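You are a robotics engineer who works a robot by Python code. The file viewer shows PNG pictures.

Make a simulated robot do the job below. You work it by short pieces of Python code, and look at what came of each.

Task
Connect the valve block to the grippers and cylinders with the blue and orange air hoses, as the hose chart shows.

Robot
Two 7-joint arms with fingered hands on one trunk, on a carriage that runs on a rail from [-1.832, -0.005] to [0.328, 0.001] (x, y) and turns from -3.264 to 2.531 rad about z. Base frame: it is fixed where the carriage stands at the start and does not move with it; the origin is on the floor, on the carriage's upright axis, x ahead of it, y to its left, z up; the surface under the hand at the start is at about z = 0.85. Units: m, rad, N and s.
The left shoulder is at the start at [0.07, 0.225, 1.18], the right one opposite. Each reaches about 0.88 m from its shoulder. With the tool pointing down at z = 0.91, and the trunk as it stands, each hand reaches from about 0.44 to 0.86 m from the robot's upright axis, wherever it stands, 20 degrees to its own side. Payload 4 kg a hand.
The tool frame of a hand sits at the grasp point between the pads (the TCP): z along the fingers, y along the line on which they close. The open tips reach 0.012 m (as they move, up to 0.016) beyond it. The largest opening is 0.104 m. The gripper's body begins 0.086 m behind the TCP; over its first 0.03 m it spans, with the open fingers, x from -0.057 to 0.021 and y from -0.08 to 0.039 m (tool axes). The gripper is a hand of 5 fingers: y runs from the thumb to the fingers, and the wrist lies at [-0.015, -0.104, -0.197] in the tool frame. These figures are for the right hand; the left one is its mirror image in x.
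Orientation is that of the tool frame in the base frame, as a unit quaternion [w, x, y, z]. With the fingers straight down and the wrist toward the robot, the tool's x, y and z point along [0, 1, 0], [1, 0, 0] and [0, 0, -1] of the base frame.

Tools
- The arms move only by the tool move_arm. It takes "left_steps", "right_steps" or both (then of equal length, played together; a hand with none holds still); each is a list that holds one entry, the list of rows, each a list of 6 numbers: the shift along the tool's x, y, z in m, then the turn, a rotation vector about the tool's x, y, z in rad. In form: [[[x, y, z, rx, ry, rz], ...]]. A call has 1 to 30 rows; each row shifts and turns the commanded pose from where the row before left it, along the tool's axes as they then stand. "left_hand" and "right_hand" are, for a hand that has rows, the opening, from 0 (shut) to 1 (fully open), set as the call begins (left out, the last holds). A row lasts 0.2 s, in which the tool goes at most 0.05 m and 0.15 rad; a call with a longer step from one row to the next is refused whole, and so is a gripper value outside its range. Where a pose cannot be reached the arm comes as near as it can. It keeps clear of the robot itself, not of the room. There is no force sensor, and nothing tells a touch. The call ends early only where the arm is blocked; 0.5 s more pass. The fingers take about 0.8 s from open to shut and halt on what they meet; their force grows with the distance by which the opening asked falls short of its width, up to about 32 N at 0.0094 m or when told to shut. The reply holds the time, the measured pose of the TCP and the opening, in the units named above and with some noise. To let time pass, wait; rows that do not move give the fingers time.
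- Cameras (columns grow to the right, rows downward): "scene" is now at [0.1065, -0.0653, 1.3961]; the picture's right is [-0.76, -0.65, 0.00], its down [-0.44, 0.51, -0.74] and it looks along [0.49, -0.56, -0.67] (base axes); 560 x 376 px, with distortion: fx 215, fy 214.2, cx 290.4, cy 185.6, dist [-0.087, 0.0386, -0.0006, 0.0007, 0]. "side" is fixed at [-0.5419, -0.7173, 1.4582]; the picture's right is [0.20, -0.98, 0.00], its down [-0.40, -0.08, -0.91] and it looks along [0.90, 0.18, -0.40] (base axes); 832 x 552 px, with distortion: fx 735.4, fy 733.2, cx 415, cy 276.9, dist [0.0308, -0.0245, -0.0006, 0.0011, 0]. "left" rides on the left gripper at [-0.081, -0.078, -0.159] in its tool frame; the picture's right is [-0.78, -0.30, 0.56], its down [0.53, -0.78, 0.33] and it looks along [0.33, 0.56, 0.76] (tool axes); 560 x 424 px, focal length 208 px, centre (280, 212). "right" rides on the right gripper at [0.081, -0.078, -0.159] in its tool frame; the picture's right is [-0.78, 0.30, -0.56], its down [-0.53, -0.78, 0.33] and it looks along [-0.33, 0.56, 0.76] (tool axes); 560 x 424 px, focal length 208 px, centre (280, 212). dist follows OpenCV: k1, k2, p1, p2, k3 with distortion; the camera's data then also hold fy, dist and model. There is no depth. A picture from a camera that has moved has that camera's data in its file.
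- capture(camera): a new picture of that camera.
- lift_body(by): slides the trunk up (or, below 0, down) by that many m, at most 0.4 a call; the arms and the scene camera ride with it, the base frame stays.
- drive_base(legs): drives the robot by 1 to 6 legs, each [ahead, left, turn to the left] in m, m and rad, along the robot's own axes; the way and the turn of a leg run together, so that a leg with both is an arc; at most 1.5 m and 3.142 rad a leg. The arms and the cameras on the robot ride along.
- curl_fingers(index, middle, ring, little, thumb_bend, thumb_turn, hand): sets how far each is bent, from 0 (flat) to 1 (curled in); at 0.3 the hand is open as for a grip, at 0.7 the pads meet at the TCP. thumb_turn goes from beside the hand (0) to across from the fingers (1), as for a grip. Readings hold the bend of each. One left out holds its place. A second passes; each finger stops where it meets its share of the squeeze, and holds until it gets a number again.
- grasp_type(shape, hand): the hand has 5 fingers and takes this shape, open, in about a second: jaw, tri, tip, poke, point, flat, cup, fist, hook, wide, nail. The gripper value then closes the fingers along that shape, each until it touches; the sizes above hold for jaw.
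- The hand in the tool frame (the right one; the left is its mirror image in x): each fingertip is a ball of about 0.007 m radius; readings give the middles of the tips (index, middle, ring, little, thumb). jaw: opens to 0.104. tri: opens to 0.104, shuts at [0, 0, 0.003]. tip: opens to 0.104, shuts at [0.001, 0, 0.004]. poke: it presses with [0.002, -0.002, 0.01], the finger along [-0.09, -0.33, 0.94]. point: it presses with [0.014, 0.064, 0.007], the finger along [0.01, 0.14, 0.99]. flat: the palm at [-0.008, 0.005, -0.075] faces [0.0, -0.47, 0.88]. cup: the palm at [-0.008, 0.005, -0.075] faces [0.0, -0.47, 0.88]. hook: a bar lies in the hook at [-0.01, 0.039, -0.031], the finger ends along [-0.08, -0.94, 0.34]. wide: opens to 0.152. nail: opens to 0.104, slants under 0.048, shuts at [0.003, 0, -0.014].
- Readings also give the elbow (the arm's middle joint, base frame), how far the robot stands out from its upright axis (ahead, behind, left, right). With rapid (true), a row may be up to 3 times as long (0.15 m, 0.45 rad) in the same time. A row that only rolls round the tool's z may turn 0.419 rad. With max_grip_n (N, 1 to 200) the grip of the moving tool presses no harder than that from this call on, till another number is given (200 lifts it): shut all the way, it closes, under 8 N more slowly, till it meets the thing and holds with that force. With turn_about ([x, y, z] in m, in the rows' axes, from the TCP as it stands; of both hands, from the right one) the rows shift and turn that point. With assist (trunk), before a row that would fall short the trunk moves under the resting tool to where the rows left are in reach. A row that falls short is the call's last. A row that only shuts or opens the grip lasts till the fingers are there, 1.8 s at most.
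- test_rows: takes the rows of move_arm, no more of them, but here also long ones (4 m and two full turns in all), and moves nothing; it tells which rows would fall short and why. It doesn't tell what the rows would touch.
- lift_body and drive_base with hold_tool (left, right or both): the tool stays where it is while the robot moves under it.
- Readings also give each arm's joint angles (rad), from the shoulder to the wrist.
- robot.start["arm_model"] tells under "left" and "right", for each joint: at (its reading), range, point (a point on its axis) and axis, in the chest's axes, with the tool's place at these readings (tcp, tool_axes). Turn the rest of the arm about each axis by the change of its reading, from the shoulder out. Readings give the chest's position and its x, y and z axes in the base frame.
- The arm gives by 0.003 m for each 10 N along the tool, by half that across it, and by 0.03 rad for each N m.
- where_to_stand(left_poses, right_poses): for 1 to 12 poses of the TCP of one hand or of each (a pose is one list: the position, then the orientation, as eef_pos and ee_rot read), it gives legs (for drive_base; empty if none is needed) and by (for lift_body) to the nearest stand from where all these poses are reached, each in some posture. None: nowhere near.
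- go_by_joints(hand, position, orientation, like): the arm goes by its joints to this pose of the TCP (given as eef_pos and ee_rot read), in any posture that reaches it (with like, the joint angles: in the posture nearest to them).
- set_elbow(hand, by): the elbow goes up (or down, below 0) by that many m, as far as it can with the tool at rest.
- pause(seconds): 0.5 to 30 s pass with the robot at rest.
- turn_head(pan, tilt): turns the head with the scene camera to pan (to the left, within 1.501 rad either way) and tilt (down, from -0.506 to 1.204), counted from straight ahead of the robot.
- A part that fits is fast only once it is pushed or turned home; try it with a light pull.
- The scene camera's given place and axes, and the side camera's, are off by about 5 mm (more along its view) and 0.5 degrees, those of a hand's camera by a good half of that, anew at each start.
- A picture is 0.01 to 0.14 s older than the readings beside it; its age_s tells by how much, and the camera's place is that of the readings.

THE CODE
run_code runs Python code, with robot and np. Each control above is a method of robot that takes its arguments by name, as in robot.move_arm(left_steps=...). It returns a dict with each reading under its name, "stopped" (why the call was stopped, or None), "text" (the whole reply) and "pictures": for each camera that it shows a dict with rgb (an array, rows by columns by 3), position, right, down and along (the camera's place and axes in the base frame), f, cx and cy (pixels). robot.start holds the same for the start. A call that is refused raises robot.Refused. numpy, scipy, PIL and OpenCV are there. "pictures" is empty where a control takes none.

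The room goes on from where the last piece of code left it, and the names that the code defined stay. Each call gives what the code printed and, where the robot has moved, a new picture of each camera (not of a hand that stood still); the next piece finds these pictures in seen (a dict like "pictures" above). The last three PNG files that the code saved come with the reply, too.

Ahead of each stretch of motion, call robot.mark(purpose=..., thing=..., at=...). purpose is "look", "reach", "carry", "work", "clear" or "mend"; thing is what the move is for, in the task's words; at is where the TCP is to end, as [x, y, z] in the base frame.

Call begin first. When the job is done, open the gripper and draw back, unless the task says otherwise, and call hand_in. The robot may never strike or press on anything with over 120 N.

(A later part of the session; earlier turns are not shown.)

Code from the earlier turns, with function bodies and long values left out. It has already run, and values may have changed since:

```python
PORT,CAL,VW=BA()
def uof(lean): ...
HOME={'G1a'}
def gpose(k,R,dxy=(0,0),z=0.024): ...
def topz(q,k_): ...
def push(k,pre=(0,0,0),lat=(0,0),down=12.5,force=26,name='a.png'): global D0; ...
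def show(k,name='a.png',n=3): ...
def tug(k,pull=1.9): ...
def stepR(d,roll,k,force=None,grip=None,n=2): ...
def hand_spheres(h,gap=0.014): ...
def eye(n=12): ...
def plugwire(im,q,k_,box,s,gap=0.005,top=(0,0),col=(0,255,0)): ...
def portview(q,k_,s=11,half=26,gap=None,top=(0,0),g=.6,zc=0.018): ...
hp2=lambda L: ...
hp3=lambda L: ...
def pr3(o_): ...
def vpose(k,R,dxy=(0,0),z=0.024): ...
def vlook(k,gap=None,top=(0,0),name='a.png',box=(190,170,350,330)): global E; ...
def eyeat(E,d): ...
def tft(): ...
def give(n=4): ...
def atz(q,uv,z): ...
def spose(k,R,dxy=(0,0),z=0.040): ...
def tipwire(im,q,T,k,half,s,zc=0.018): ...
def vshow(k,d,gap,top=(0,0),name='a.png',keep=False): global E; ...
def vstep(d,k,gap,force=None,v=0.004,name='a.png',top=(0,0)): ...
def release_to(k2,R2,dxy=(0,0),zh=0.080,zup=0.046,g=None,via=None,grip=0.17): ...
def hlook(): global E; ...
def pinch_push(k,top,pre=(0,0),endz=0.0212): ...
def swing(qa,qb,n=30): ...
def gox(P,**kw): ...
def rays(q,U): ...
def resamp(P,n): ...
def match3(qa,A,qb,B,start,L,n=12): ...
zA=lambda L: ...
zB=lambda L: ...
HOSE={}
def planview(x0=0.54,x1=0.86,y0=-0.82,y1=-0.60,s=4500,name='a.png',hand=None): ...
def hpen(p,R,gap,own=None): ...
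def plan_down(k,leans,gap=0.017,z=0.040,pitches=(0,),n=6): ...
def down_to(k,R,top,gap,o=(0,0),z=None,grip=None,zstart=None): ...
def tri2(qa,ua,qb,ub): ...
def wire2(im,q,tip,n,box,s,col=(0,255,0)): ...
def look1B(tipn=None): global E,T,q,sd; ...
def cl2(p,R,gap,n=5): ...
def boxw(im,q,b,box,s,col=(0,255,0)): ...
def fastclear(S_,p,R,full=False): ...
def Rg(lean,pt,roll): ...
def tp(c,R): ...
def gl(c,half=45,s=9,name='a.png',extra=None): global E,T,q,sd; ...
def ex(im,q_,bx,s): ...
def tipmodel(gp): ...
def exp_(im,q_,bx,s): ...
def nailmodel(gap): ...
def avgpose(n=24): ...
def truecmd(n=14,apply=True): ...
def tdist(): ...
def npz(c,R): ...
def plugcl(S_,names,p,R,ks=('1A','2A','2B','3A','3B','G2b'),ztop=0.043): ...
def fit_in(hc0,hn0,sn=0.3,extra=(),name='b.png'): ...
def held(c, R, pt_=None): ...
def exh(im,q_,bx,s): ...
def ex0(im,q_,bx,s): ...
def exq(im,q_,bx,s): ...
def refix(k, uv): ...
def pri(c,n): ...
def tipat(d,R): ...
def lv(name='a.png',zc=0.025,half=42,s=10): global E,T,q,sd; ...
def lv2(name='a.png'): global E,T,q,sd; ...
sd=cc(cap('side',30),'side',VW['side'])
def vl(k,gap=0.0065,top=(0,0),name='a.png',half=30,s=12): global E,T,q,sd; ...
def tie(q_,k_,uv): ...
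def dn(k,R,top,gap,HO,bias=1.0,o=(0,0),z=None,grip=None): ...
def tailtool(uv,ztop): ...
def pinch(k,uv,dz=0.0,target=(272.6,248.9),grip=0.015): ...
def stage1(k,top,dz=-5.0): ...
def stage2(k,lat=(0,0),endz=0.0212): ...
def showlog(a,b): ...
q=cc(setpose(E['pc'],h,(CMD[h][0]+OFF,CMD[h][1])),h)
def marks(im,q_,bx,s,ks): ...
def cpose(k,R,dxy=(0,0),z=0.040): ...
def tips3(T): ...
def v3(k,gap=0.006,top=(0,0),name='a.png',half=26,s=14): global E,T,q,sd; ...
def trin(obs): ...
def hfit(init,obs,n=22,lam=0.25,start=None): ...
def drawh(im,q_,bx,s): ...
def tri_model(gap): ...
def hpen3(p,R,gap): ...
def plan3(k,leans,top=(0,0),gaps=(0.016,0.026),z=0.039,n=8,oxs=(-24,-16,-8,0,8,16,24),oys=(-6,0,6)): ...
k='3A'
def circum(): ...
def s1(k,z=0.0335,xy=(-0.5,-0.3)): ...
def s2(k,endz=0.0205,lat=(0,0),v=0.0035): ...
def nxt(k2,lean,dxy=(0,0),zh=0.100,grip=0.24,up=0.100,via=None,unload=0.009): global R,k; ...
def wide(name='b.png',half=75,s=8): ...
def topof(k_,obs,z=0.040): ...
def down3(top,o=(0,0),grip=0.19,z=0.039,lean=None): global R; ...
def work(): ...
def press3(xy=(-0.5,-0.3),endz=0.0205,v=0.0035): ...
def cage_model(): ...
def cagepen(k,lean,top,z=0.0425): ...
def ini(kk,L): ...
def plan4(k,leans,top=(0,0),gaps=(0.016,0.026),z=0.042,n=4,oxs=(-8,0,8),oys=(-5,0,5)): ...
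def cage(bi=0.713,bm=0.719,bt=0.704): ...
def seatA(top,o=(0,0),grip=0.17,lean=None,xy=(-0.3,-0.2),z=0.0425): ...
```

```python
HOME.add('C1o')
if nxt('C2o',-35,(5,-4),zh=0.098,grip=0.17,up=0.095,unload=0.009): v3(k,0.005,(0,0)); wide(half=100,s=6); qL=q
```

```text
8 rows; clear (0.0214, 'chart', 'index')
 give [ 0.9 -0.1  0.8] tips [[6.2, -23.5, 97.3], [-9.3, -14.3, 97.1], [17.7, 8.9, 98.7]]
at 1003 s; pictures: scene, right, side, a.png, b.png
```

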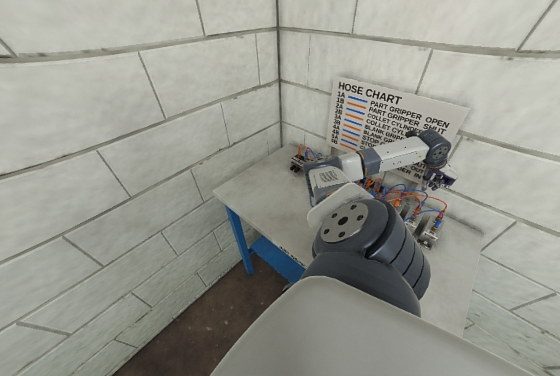

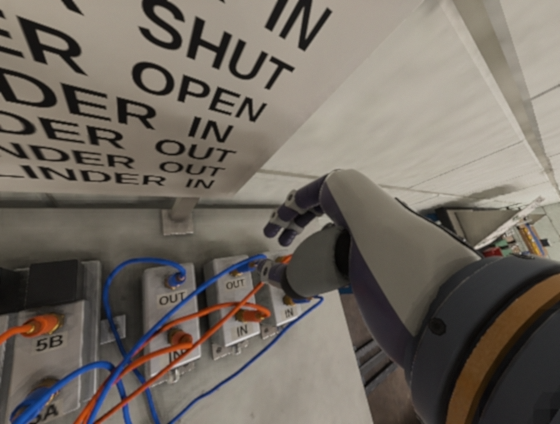

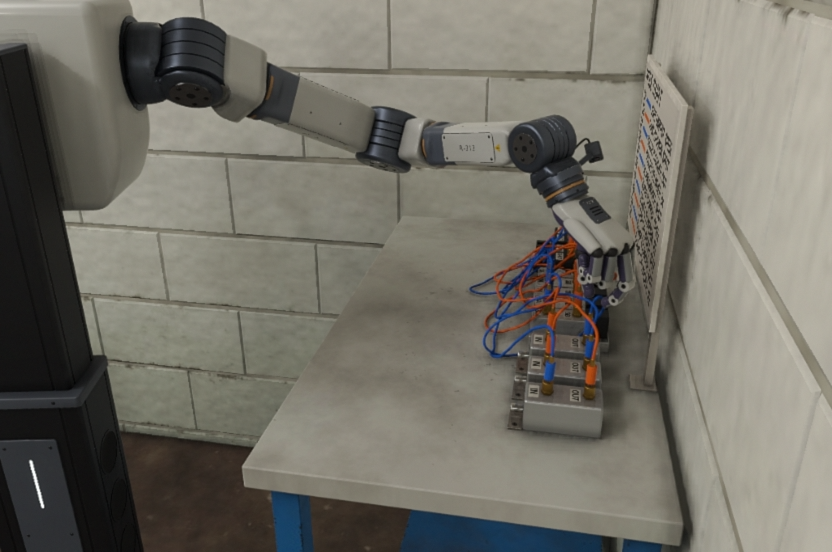

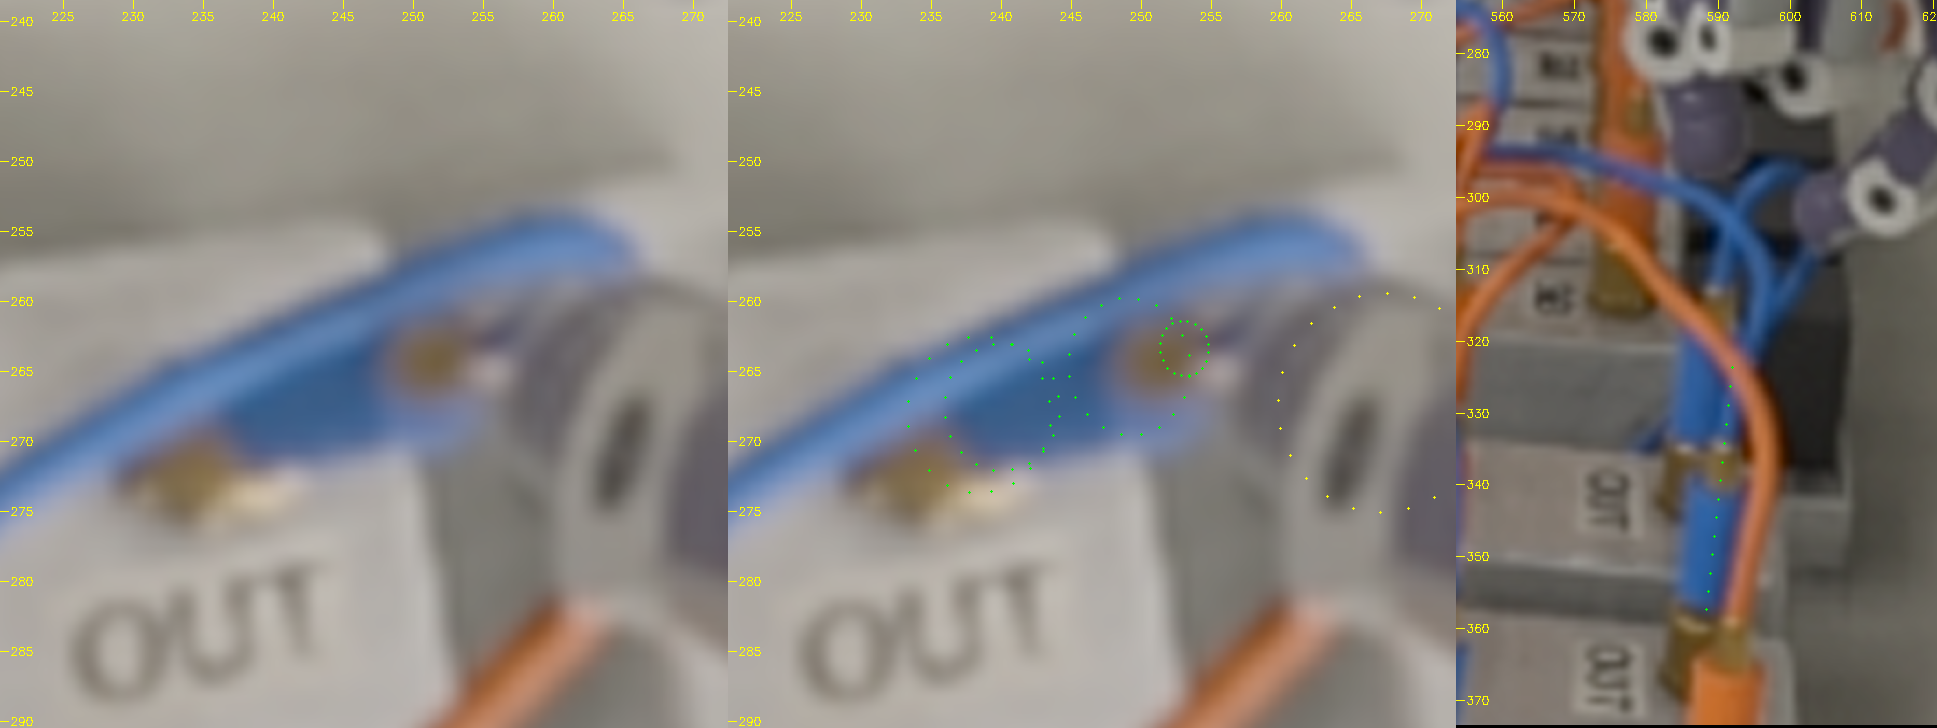

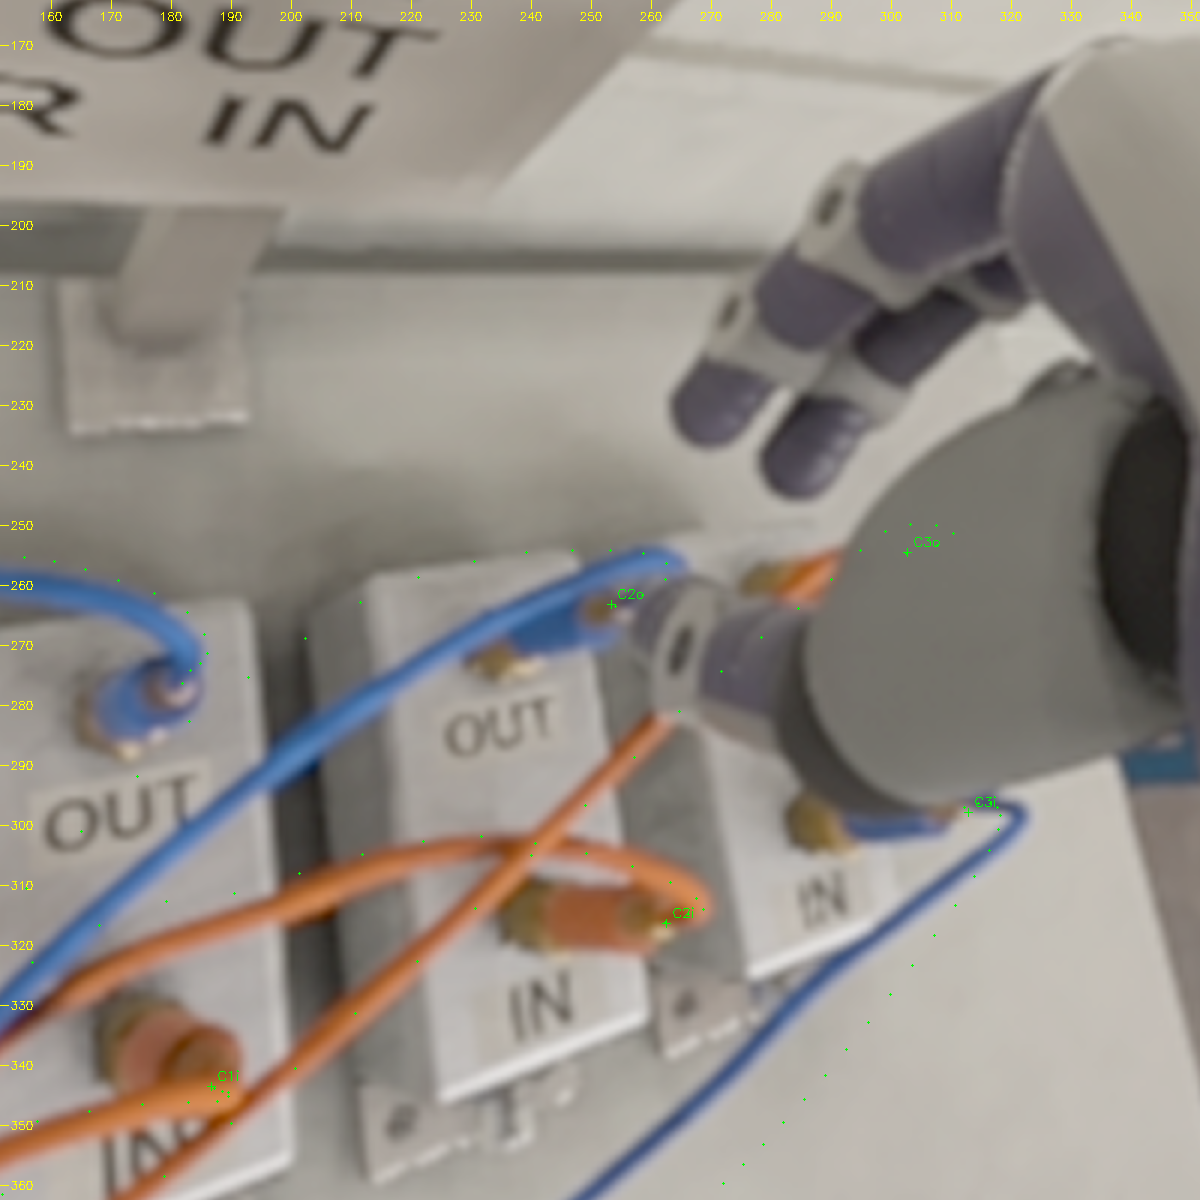

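```python
X=HOSE['C2o'].copy(); HOSE['C2o']=hfit(X[::3],[(qL,[(255,263),(262,260),(264.5,257),(260,255),(250,258.5),(235,265.5),(220,274),(200,287),(180,303),(160,323)]),(sd,[(593,325),(595.5,316),(594,307),(588,300),(577,296),(562,293.5)])])
print(((HOSE['C2o'][::4]-PORT['C2o'])*1e3).round().astype(int).tolist())
plan4('C2o',[-45,-35,-25,-15],top=(-0.7,0),gaps=(0.012,0.016,0.02),oxs=(0,4,8,12),oys=(-3,0,3),n=4)
```

```text
rms px 0.19
[[-1, 0, 41], [-4, -1, 57], [4, -5, 69], [20, -3, 71], [35, 1, 70], [50, 6, 68], [64, 13, 64], [78, 20, 60], [90, 29, 56], [102, 39, 51], [113, 50, 46], [123, 61, 39], [132, 72, 32], [140, 83, 25], [148, 94, 17]]
   (5.4, -25, 0.02, (12, 0), -2.8, ('C3o', 'thumb'), 'cage', 0, 'upper', 11.2)
   (5.4, -15, 0.016, (12, 3), -2.2, ('C3o', 'thumb'), 'cage', 0, 'upper', 7.2)
   (5.6, -35, 0.02, (8, 0), -2.2, ('C2o', 'thumb'), 'cage', 0, 'upper', 8.6)
   (6.3, -45, 0.02, (4, 0), -1.8, ('C2o', 'thumb'), 'cage', 0, 'upper', 10.1)
at 1003 s; pictures: none, as the robot has not moved
```

```python
seatA((-0.6,0.0),o=(9,0),grip=0.18,lean=-30)
```

```text
[ 0.   0.6 -0.9]
 give [ 0.   0.6 -0.9] tips [[1.4, -19.4, 41.0], [-14.9, -11.6, 40.8], [11.0, 15.1, 41.6]]
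 tips idx [5.9 5.1 2.9] mid [-10.3   4.4   1.1] thumb [ 0.  -7.4  2.6] bend [0.71, 0.71, 0.95, 0.96, 0.7, 1.0]
 cage centre [-2.   1.2] R 8.8 z [2.9 1.1 2.6]
 tips idx [4.8 3.8 3.6] mid [-11.2   3.3   1.1] thumb [-2.4 -9.6  3.9] bend [0.71, 0.72, 0.95, 0.96, 0.7, 1.0]
 cage centre [-3.1 -0.6] R 9.0 z [3.6 1.1 3.9]
 tips z 37.3  ~11 N
 give [-0.2 -0.6  3.3] tips [[4.5, -7.0, 36.3], [-9.1, 1.4, 38.8], [5.0, 8.2, 36.0]]
 cage centre [-3.1 -0.6] R 9.0 z [3.6 1.1 3.9]
 cage off axis [0.3 1. ]
at 1009 s; pictures: scene, right, side, b.png, a.png
```

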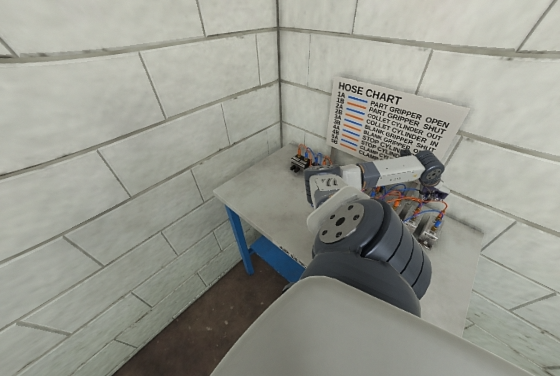

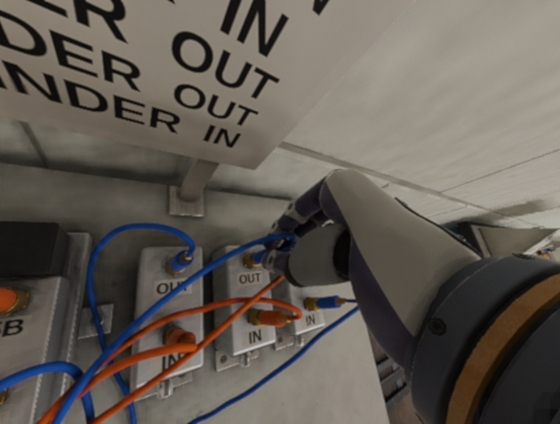

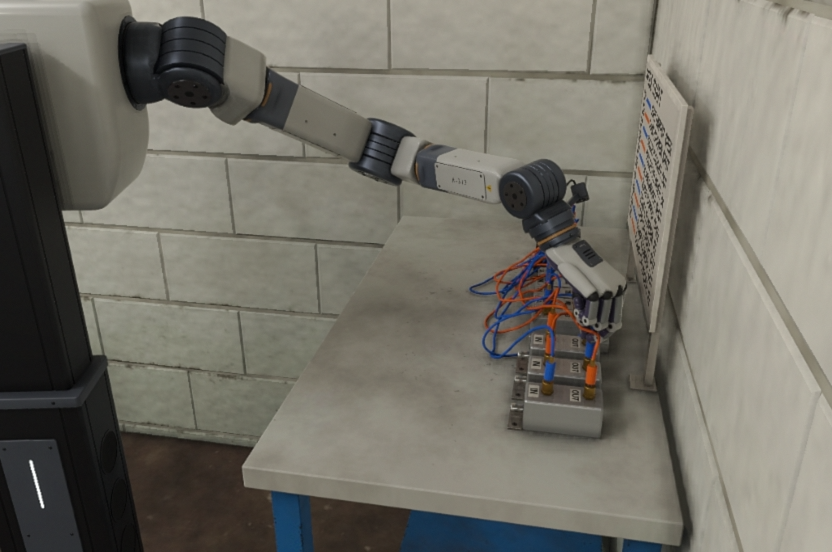

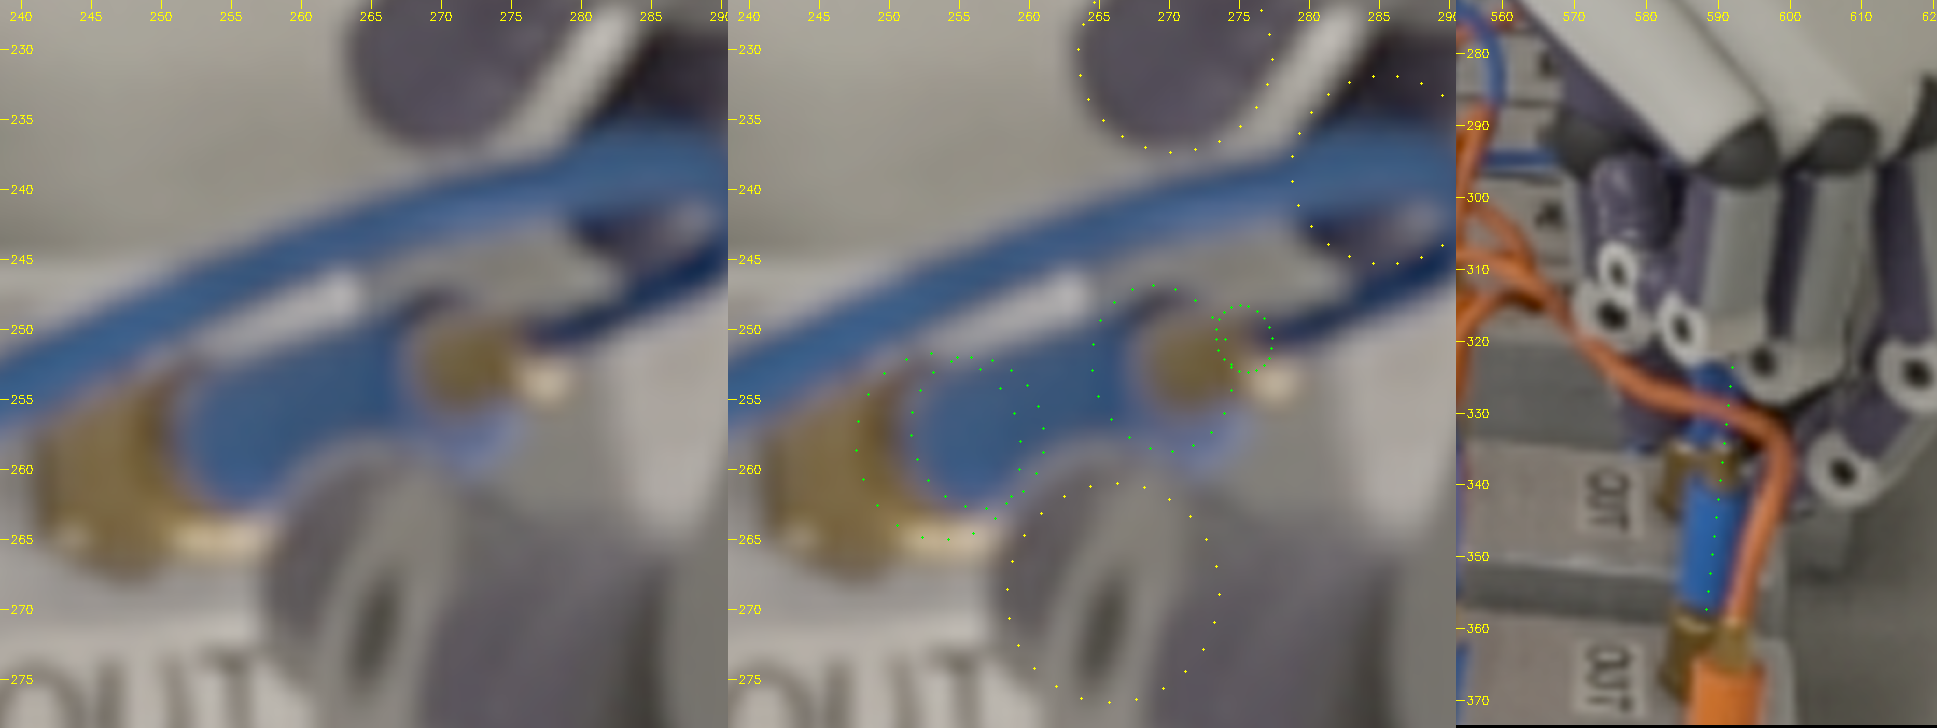

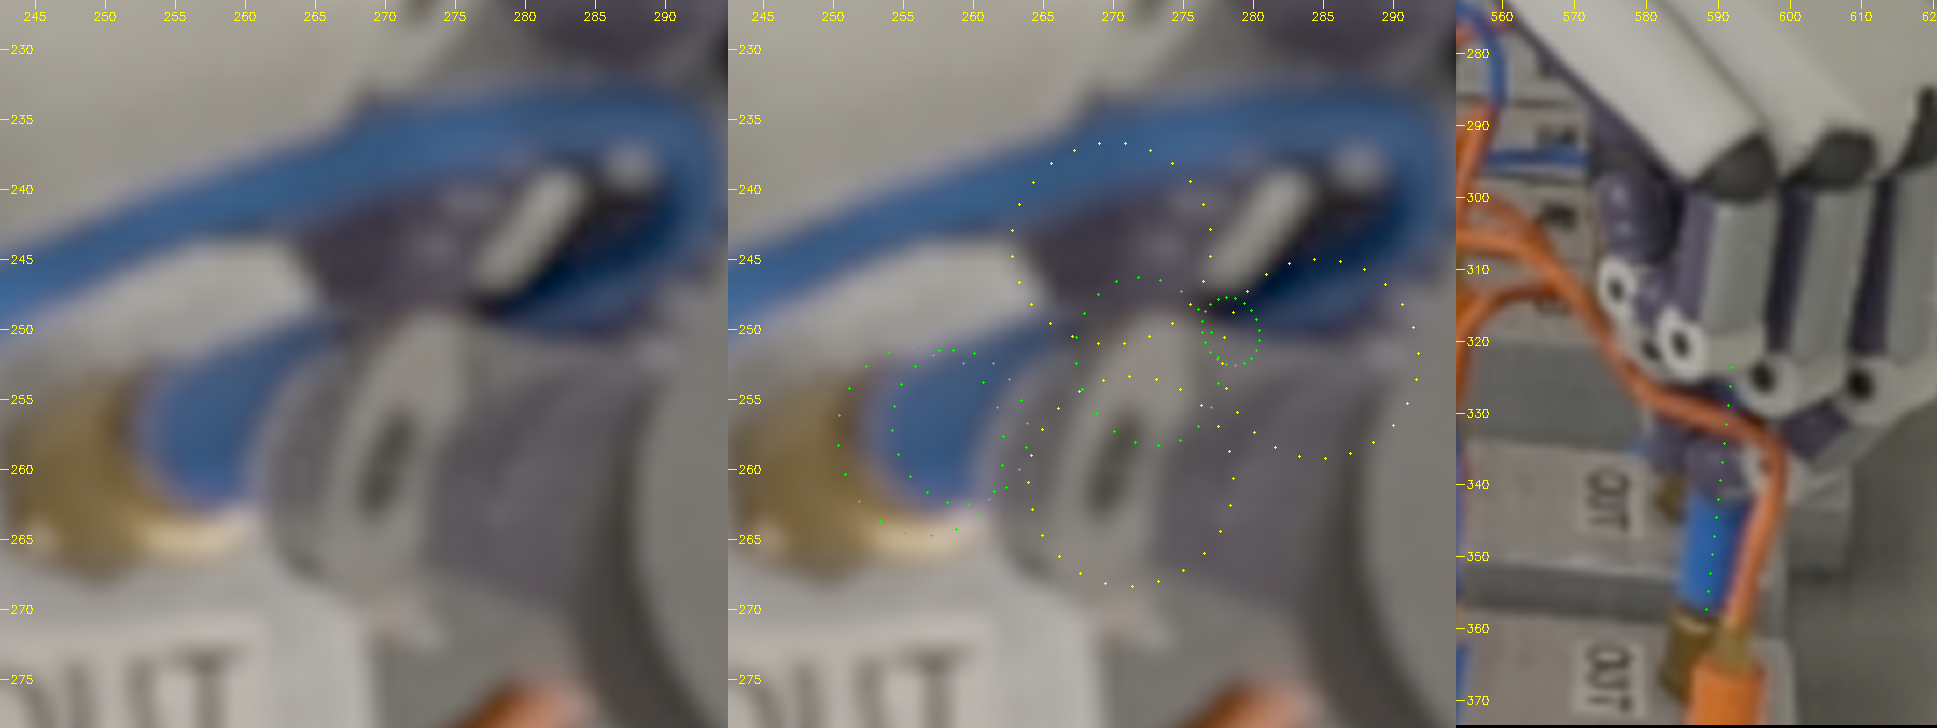

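```python
g=s2(k,lat=(-0.1,-0.4),v=0.004,endz=0.0205); v3(k,0.0,(0,0))
```

```text
tips idx [5.1 5.8 3.4] mid [-11.2   3.3   1.1] thumb [-1.5 -9.1  3. ] bend [0.71, 0.72, 0.95, 0.96, 0.7, 1.0]
 cage centre [-2.4  0.2] R 9.3 z [3.4 1.1 3. ]
 tips z 31.0  ~35 N
 give [-1.4  0.9 10.5] tips [[3.0, -8.6, 30.2], [-9.8, 1.8, 32.5], [4.8, 7.6, 30.6]]
at 1010 s; pictures: scene, right, side, a.png
```

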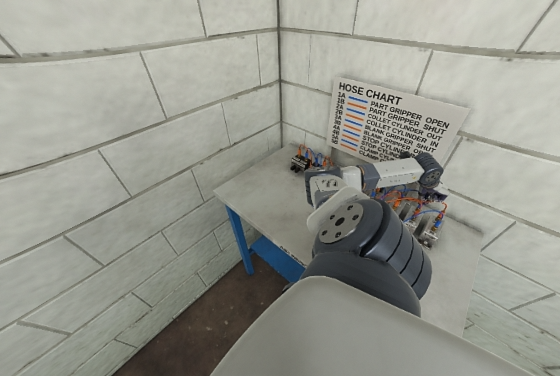

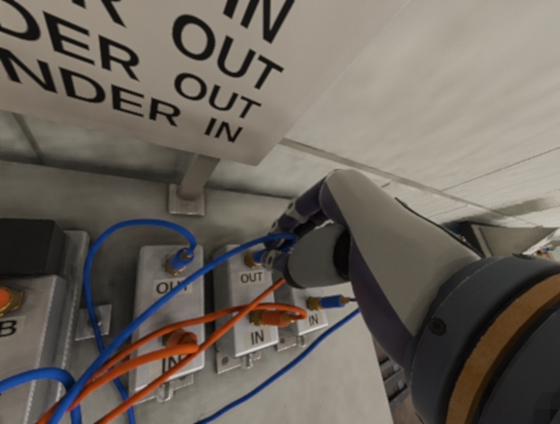

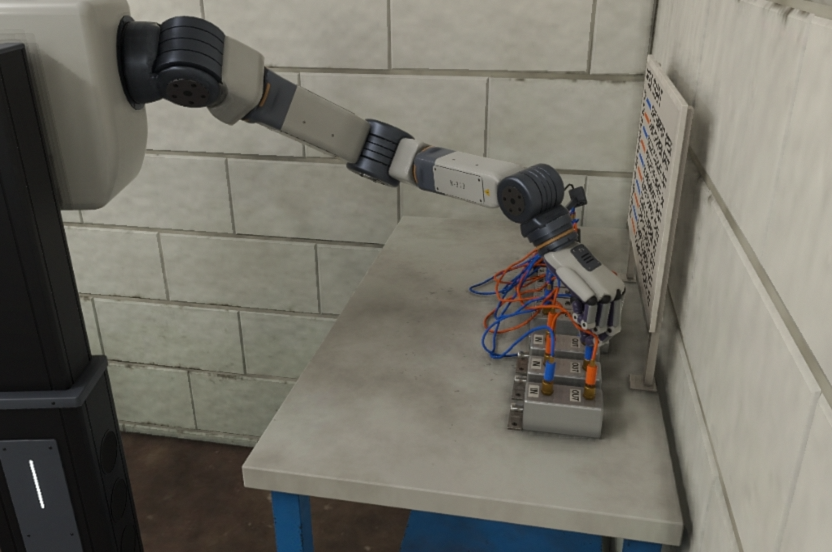

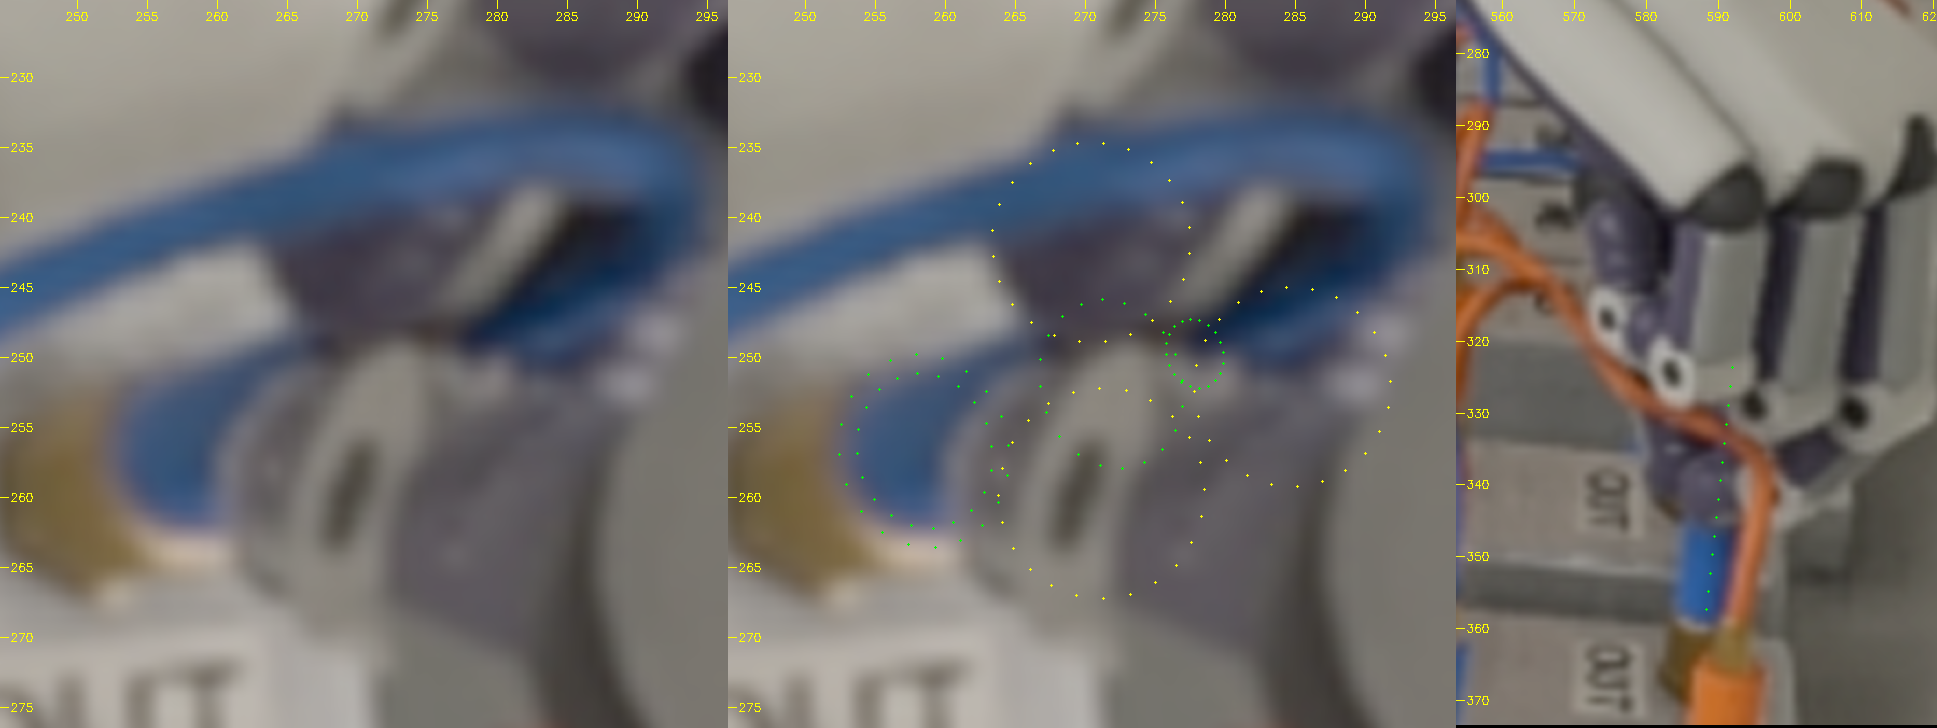

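```python
HOME.add('C2o')
if nxt('C3o',-20,(0,0),zh=0.092,grip=0.17,up=0.092,unload=0.010): v3(k,0.005,(0,0)); wide(half=100,s=6); qM=q
```

```text
8 rows; clear (0.0242, 'chart', 'index')
 give [1.1 0.4 0.2] tips [[6.5, -18.6, 90.6], [-10.5, -12.7, 91.1], [9.8, 16.2, 91.8]]
at 1012 s; pictures: scene, right, left, side, a.png, b.png
```

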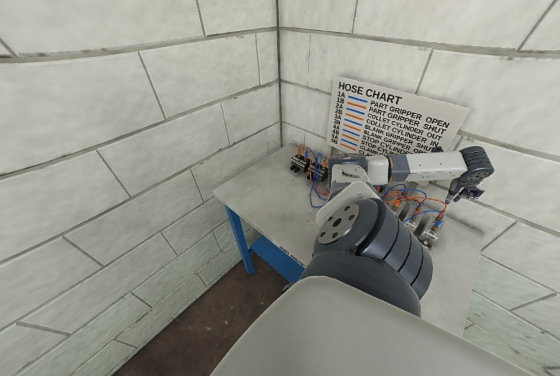

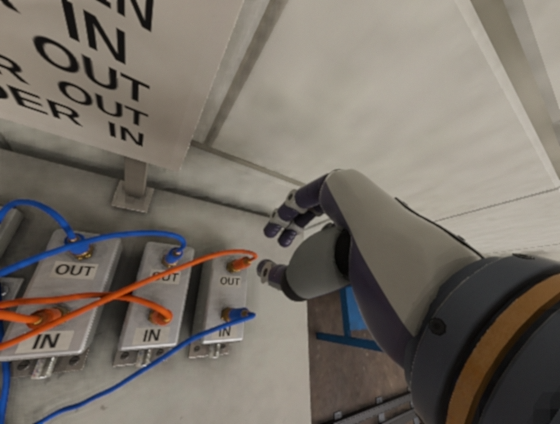

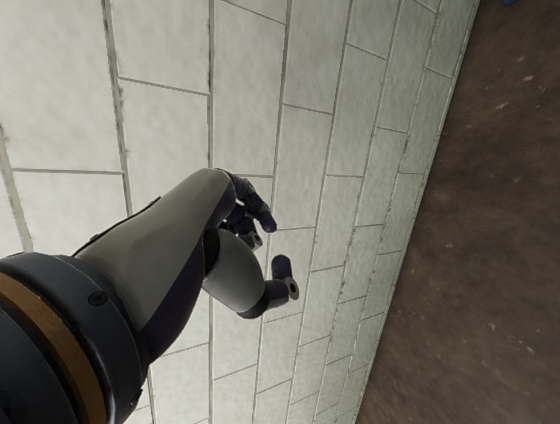

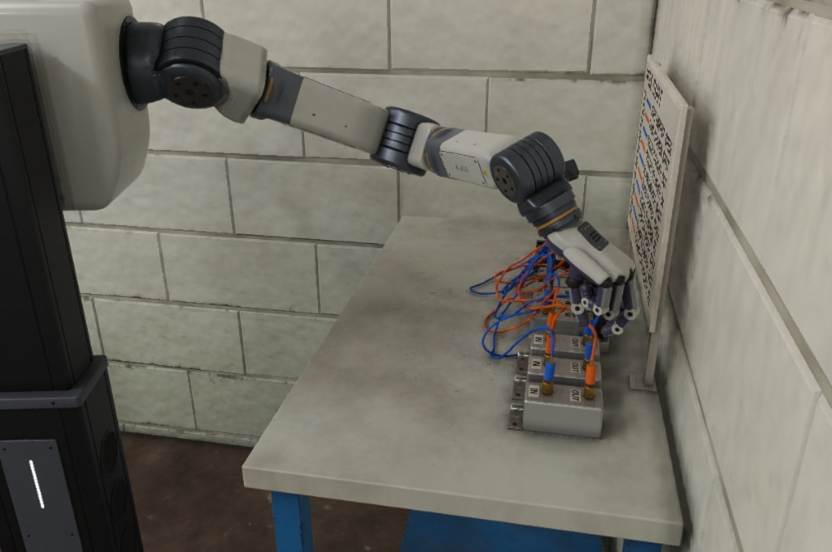

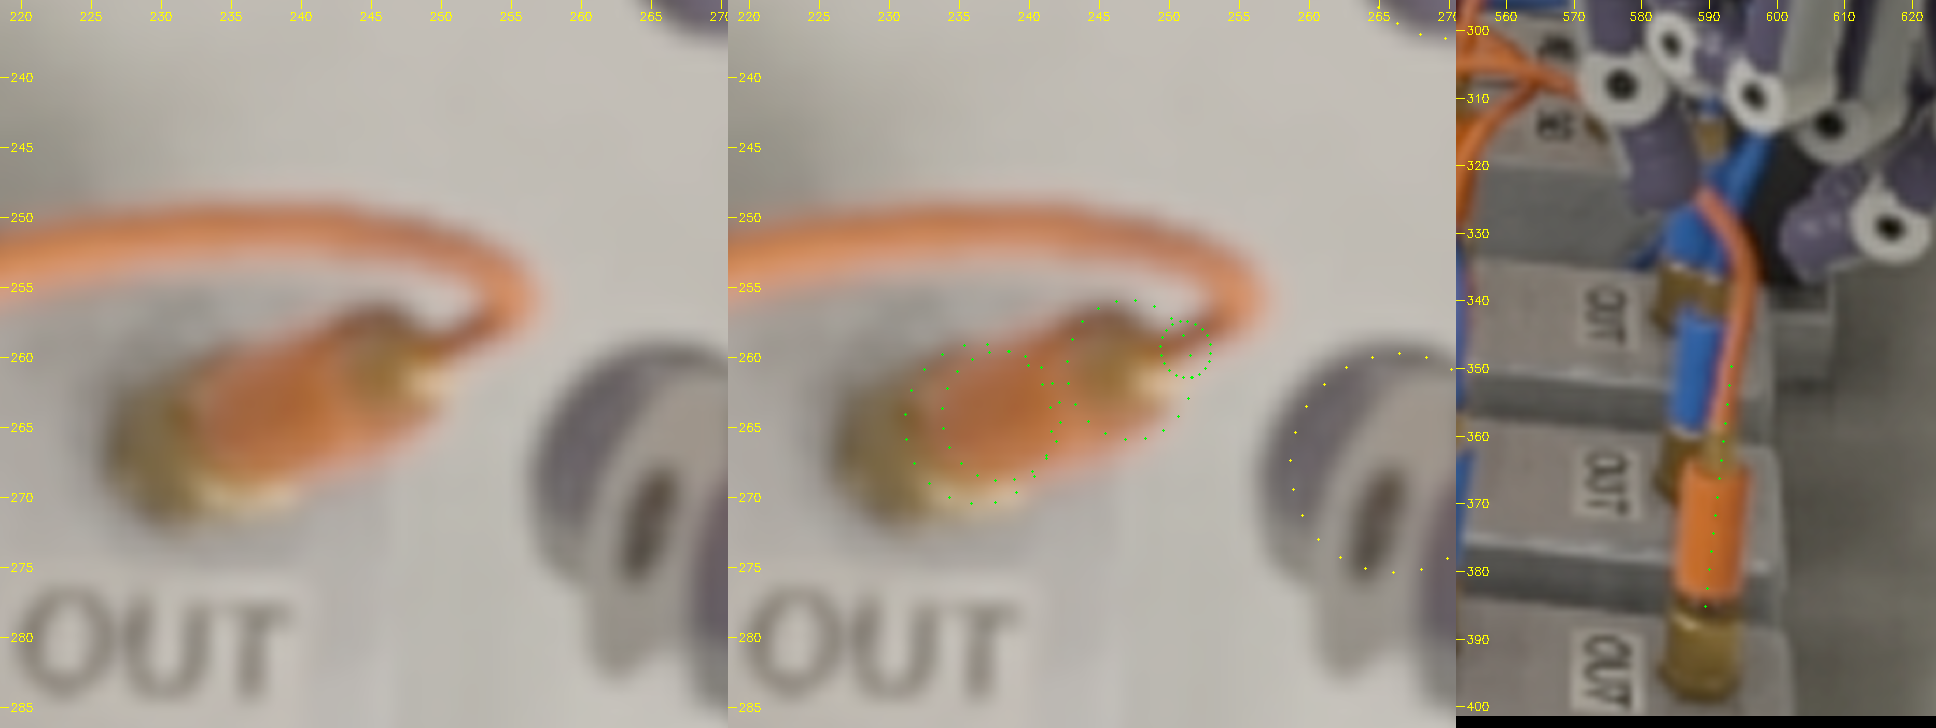

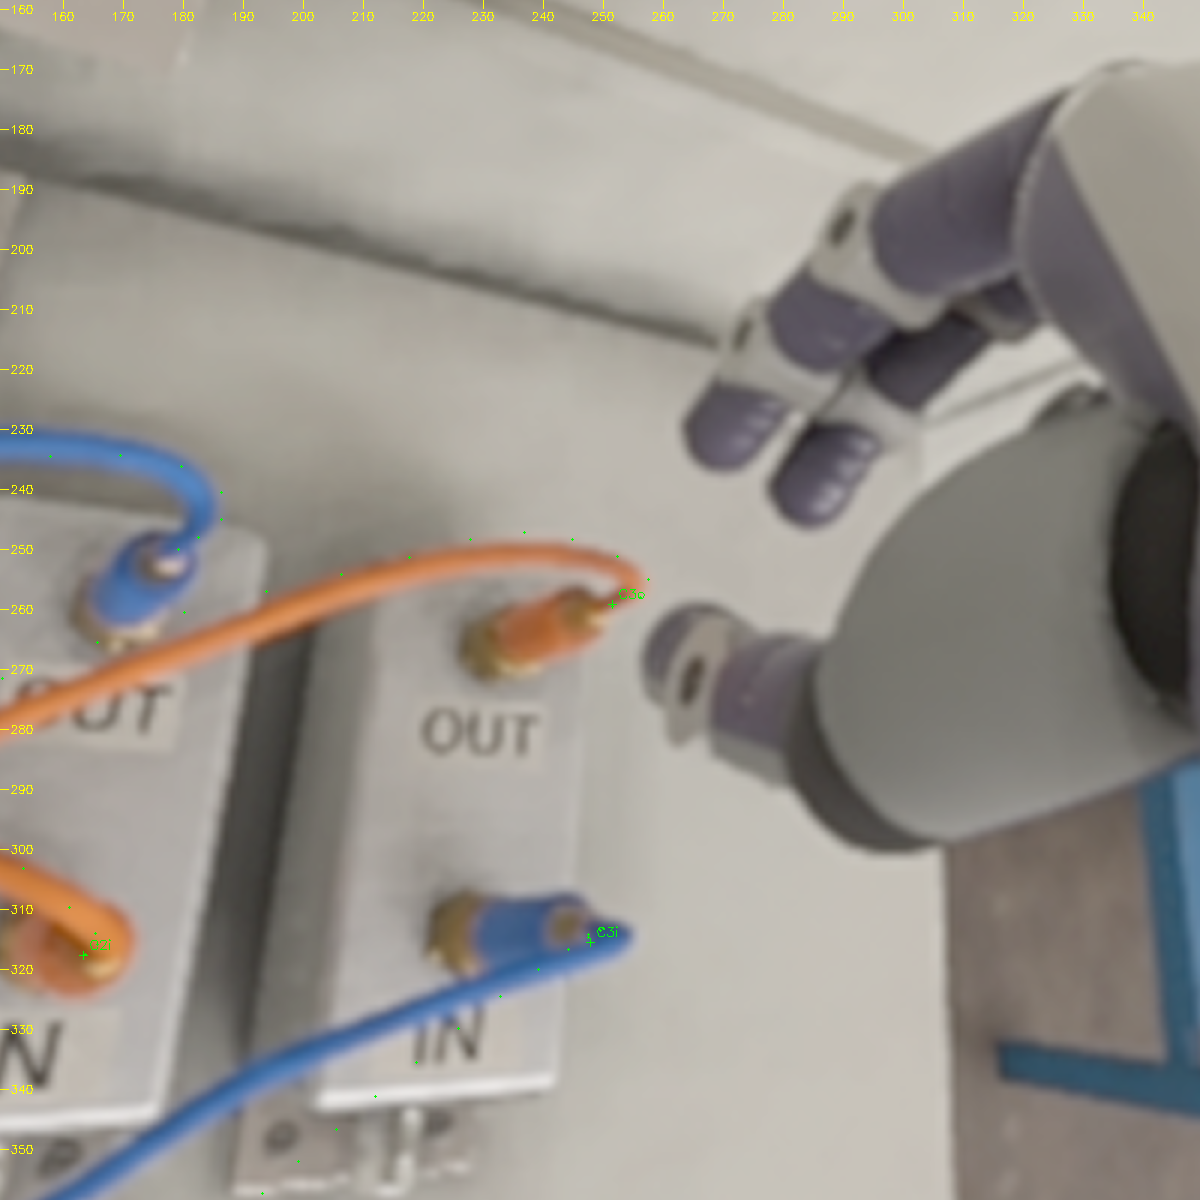

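```python
seatA((1.8,0.3),o=(0,0),grip=0.17)
```

```text
[ 1.  -0.3 -0.9]
 give [ 1.  -0.3 -0.9] tips [[7.8, -19.0, 40.6], [-9.3, -13.1, 41.1], [11.0, 15.8, 41.8]]
 tips idx [6.1 4.5 1.8] mid [-11.    3.9   3. ] thumb [-1.4 -6.7  2.7] bend [0.72, 0.71, 0.95, 0.96, 0.7, 1.0]
 cage centre [-2.4  2.1] R 8.8 z [1.8 3.  2.7]
 tips idx [5.3 5.7 2.2] mid [-11.9   4.8   2.9] thumb [-1.  -5.6  3. ] bend [0.71, 0.71, 0.95, 0.96, 0.7, 1.0]
 cage centre [-3.2  3. ] R 8.9 z [2.2 2.9 3. ]
 tips z 39.3  ~18 N
 give [-1.4 -0.1  5.3] tips [[4.8, -7.8, 39.7], [-11.1, -1.1, 39.0], [2.7, 5.0, 38.9]]
 cage centre [-3.2  3. ] R 8.9 z [2.2 2.9 3. ]
 cage off axis [-1.9 -2.1]
at 1017 s; pictures: scene, right, side, b.png, a.png
```

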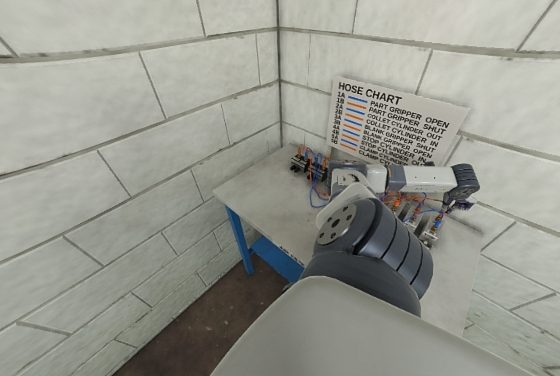

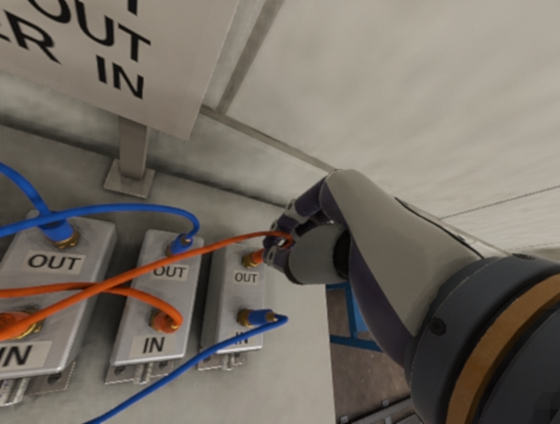

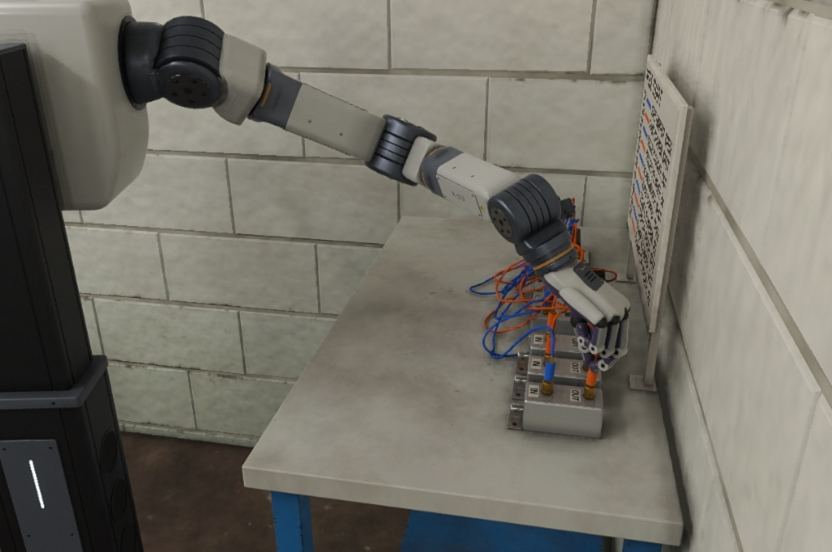

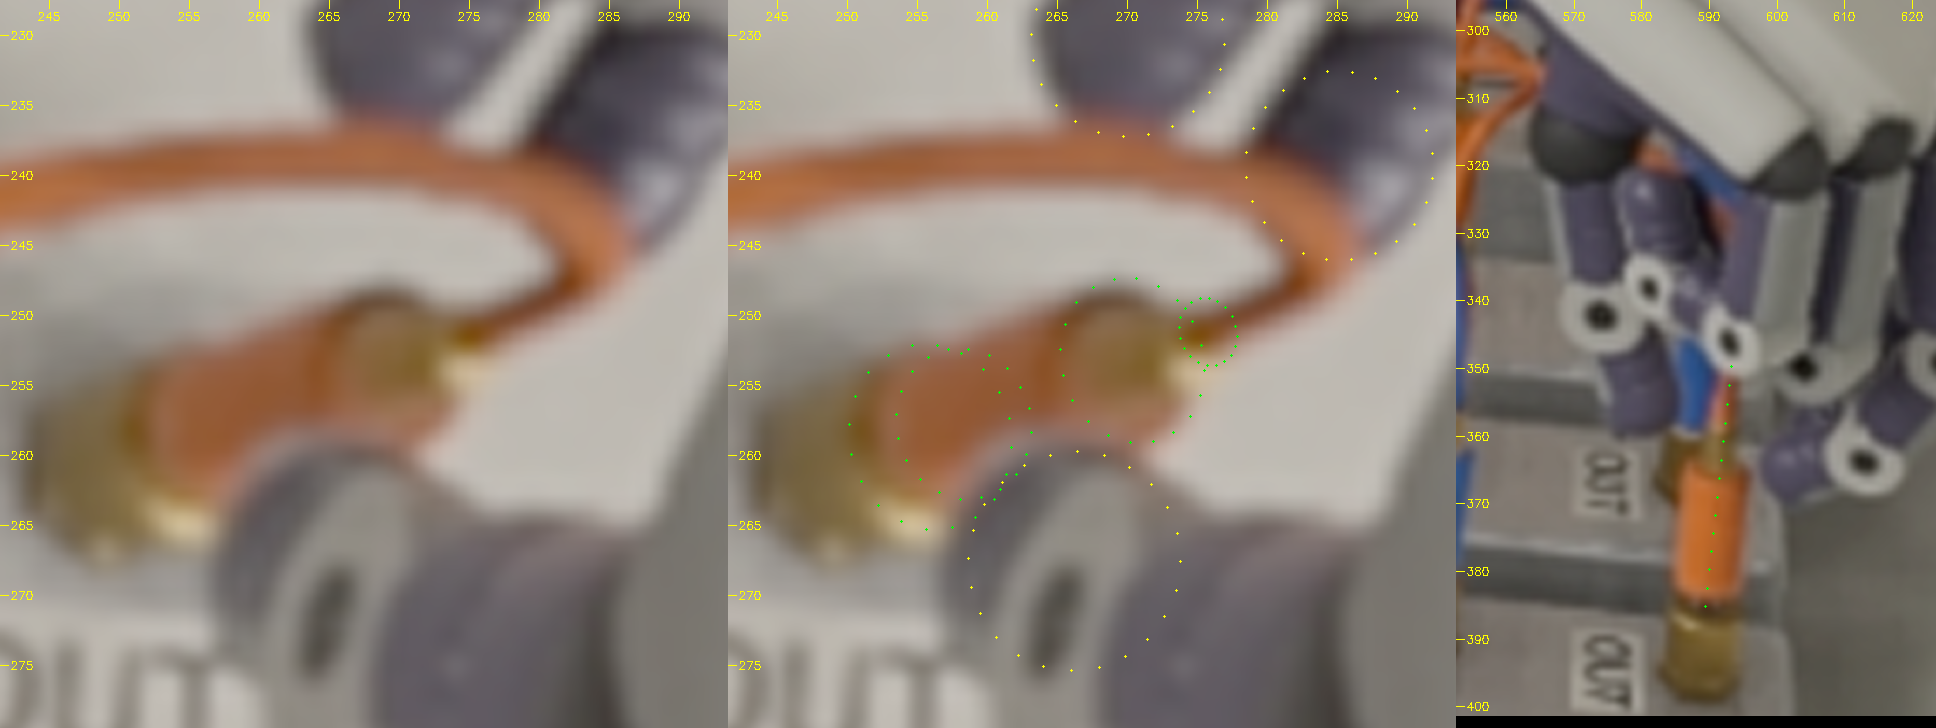

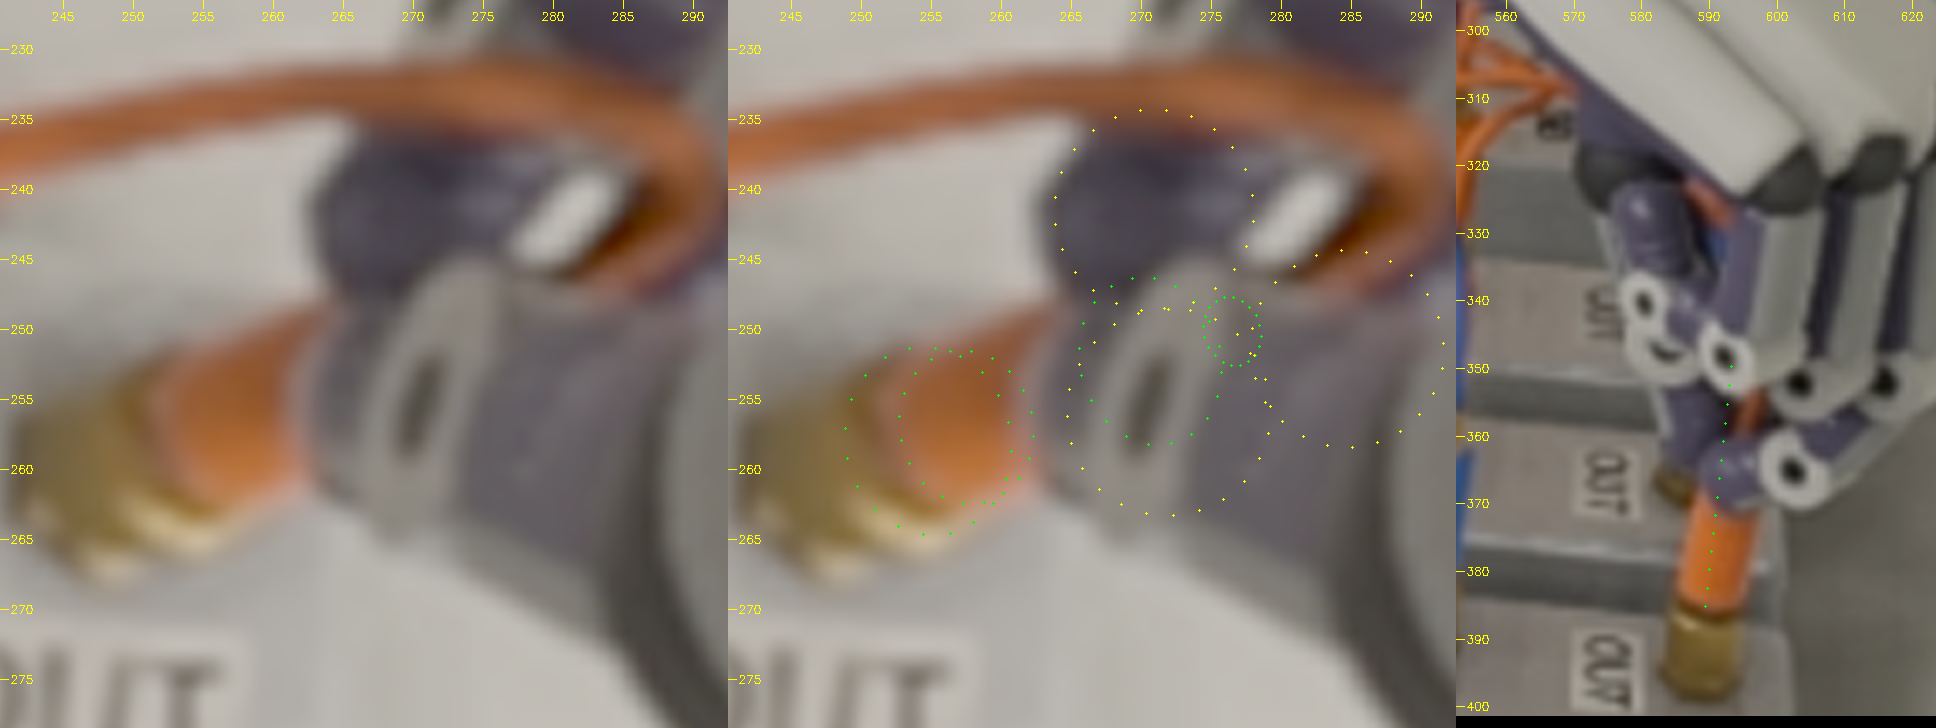

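```python
g=s2(k,lat=(1.8,2.6),v=0.0035,endz=0.0208); v3(k,0.0,(0,0))
```

```text
tips idx [6.9 1.7 1.1] mid [-10.    3.6   2.5] thumb [ 0.9 -9.1  3.2] bend [0.72, 0.71, 0.95, 0.96, 0.7, 1.0]
 cage centre [-1.9 -0.5] R 9.1 z [1.1 2.5 3.2]
 tips z 33.0  ~41 N
 give [-3.2 -0.6 12.2] tips [[8.5, -2.2, 34.5], [-8.0, 1.8, 33.1], [6.6, 10.0, 32.4]]
at 1018 s; pictures: scene, right, side, a.png
```

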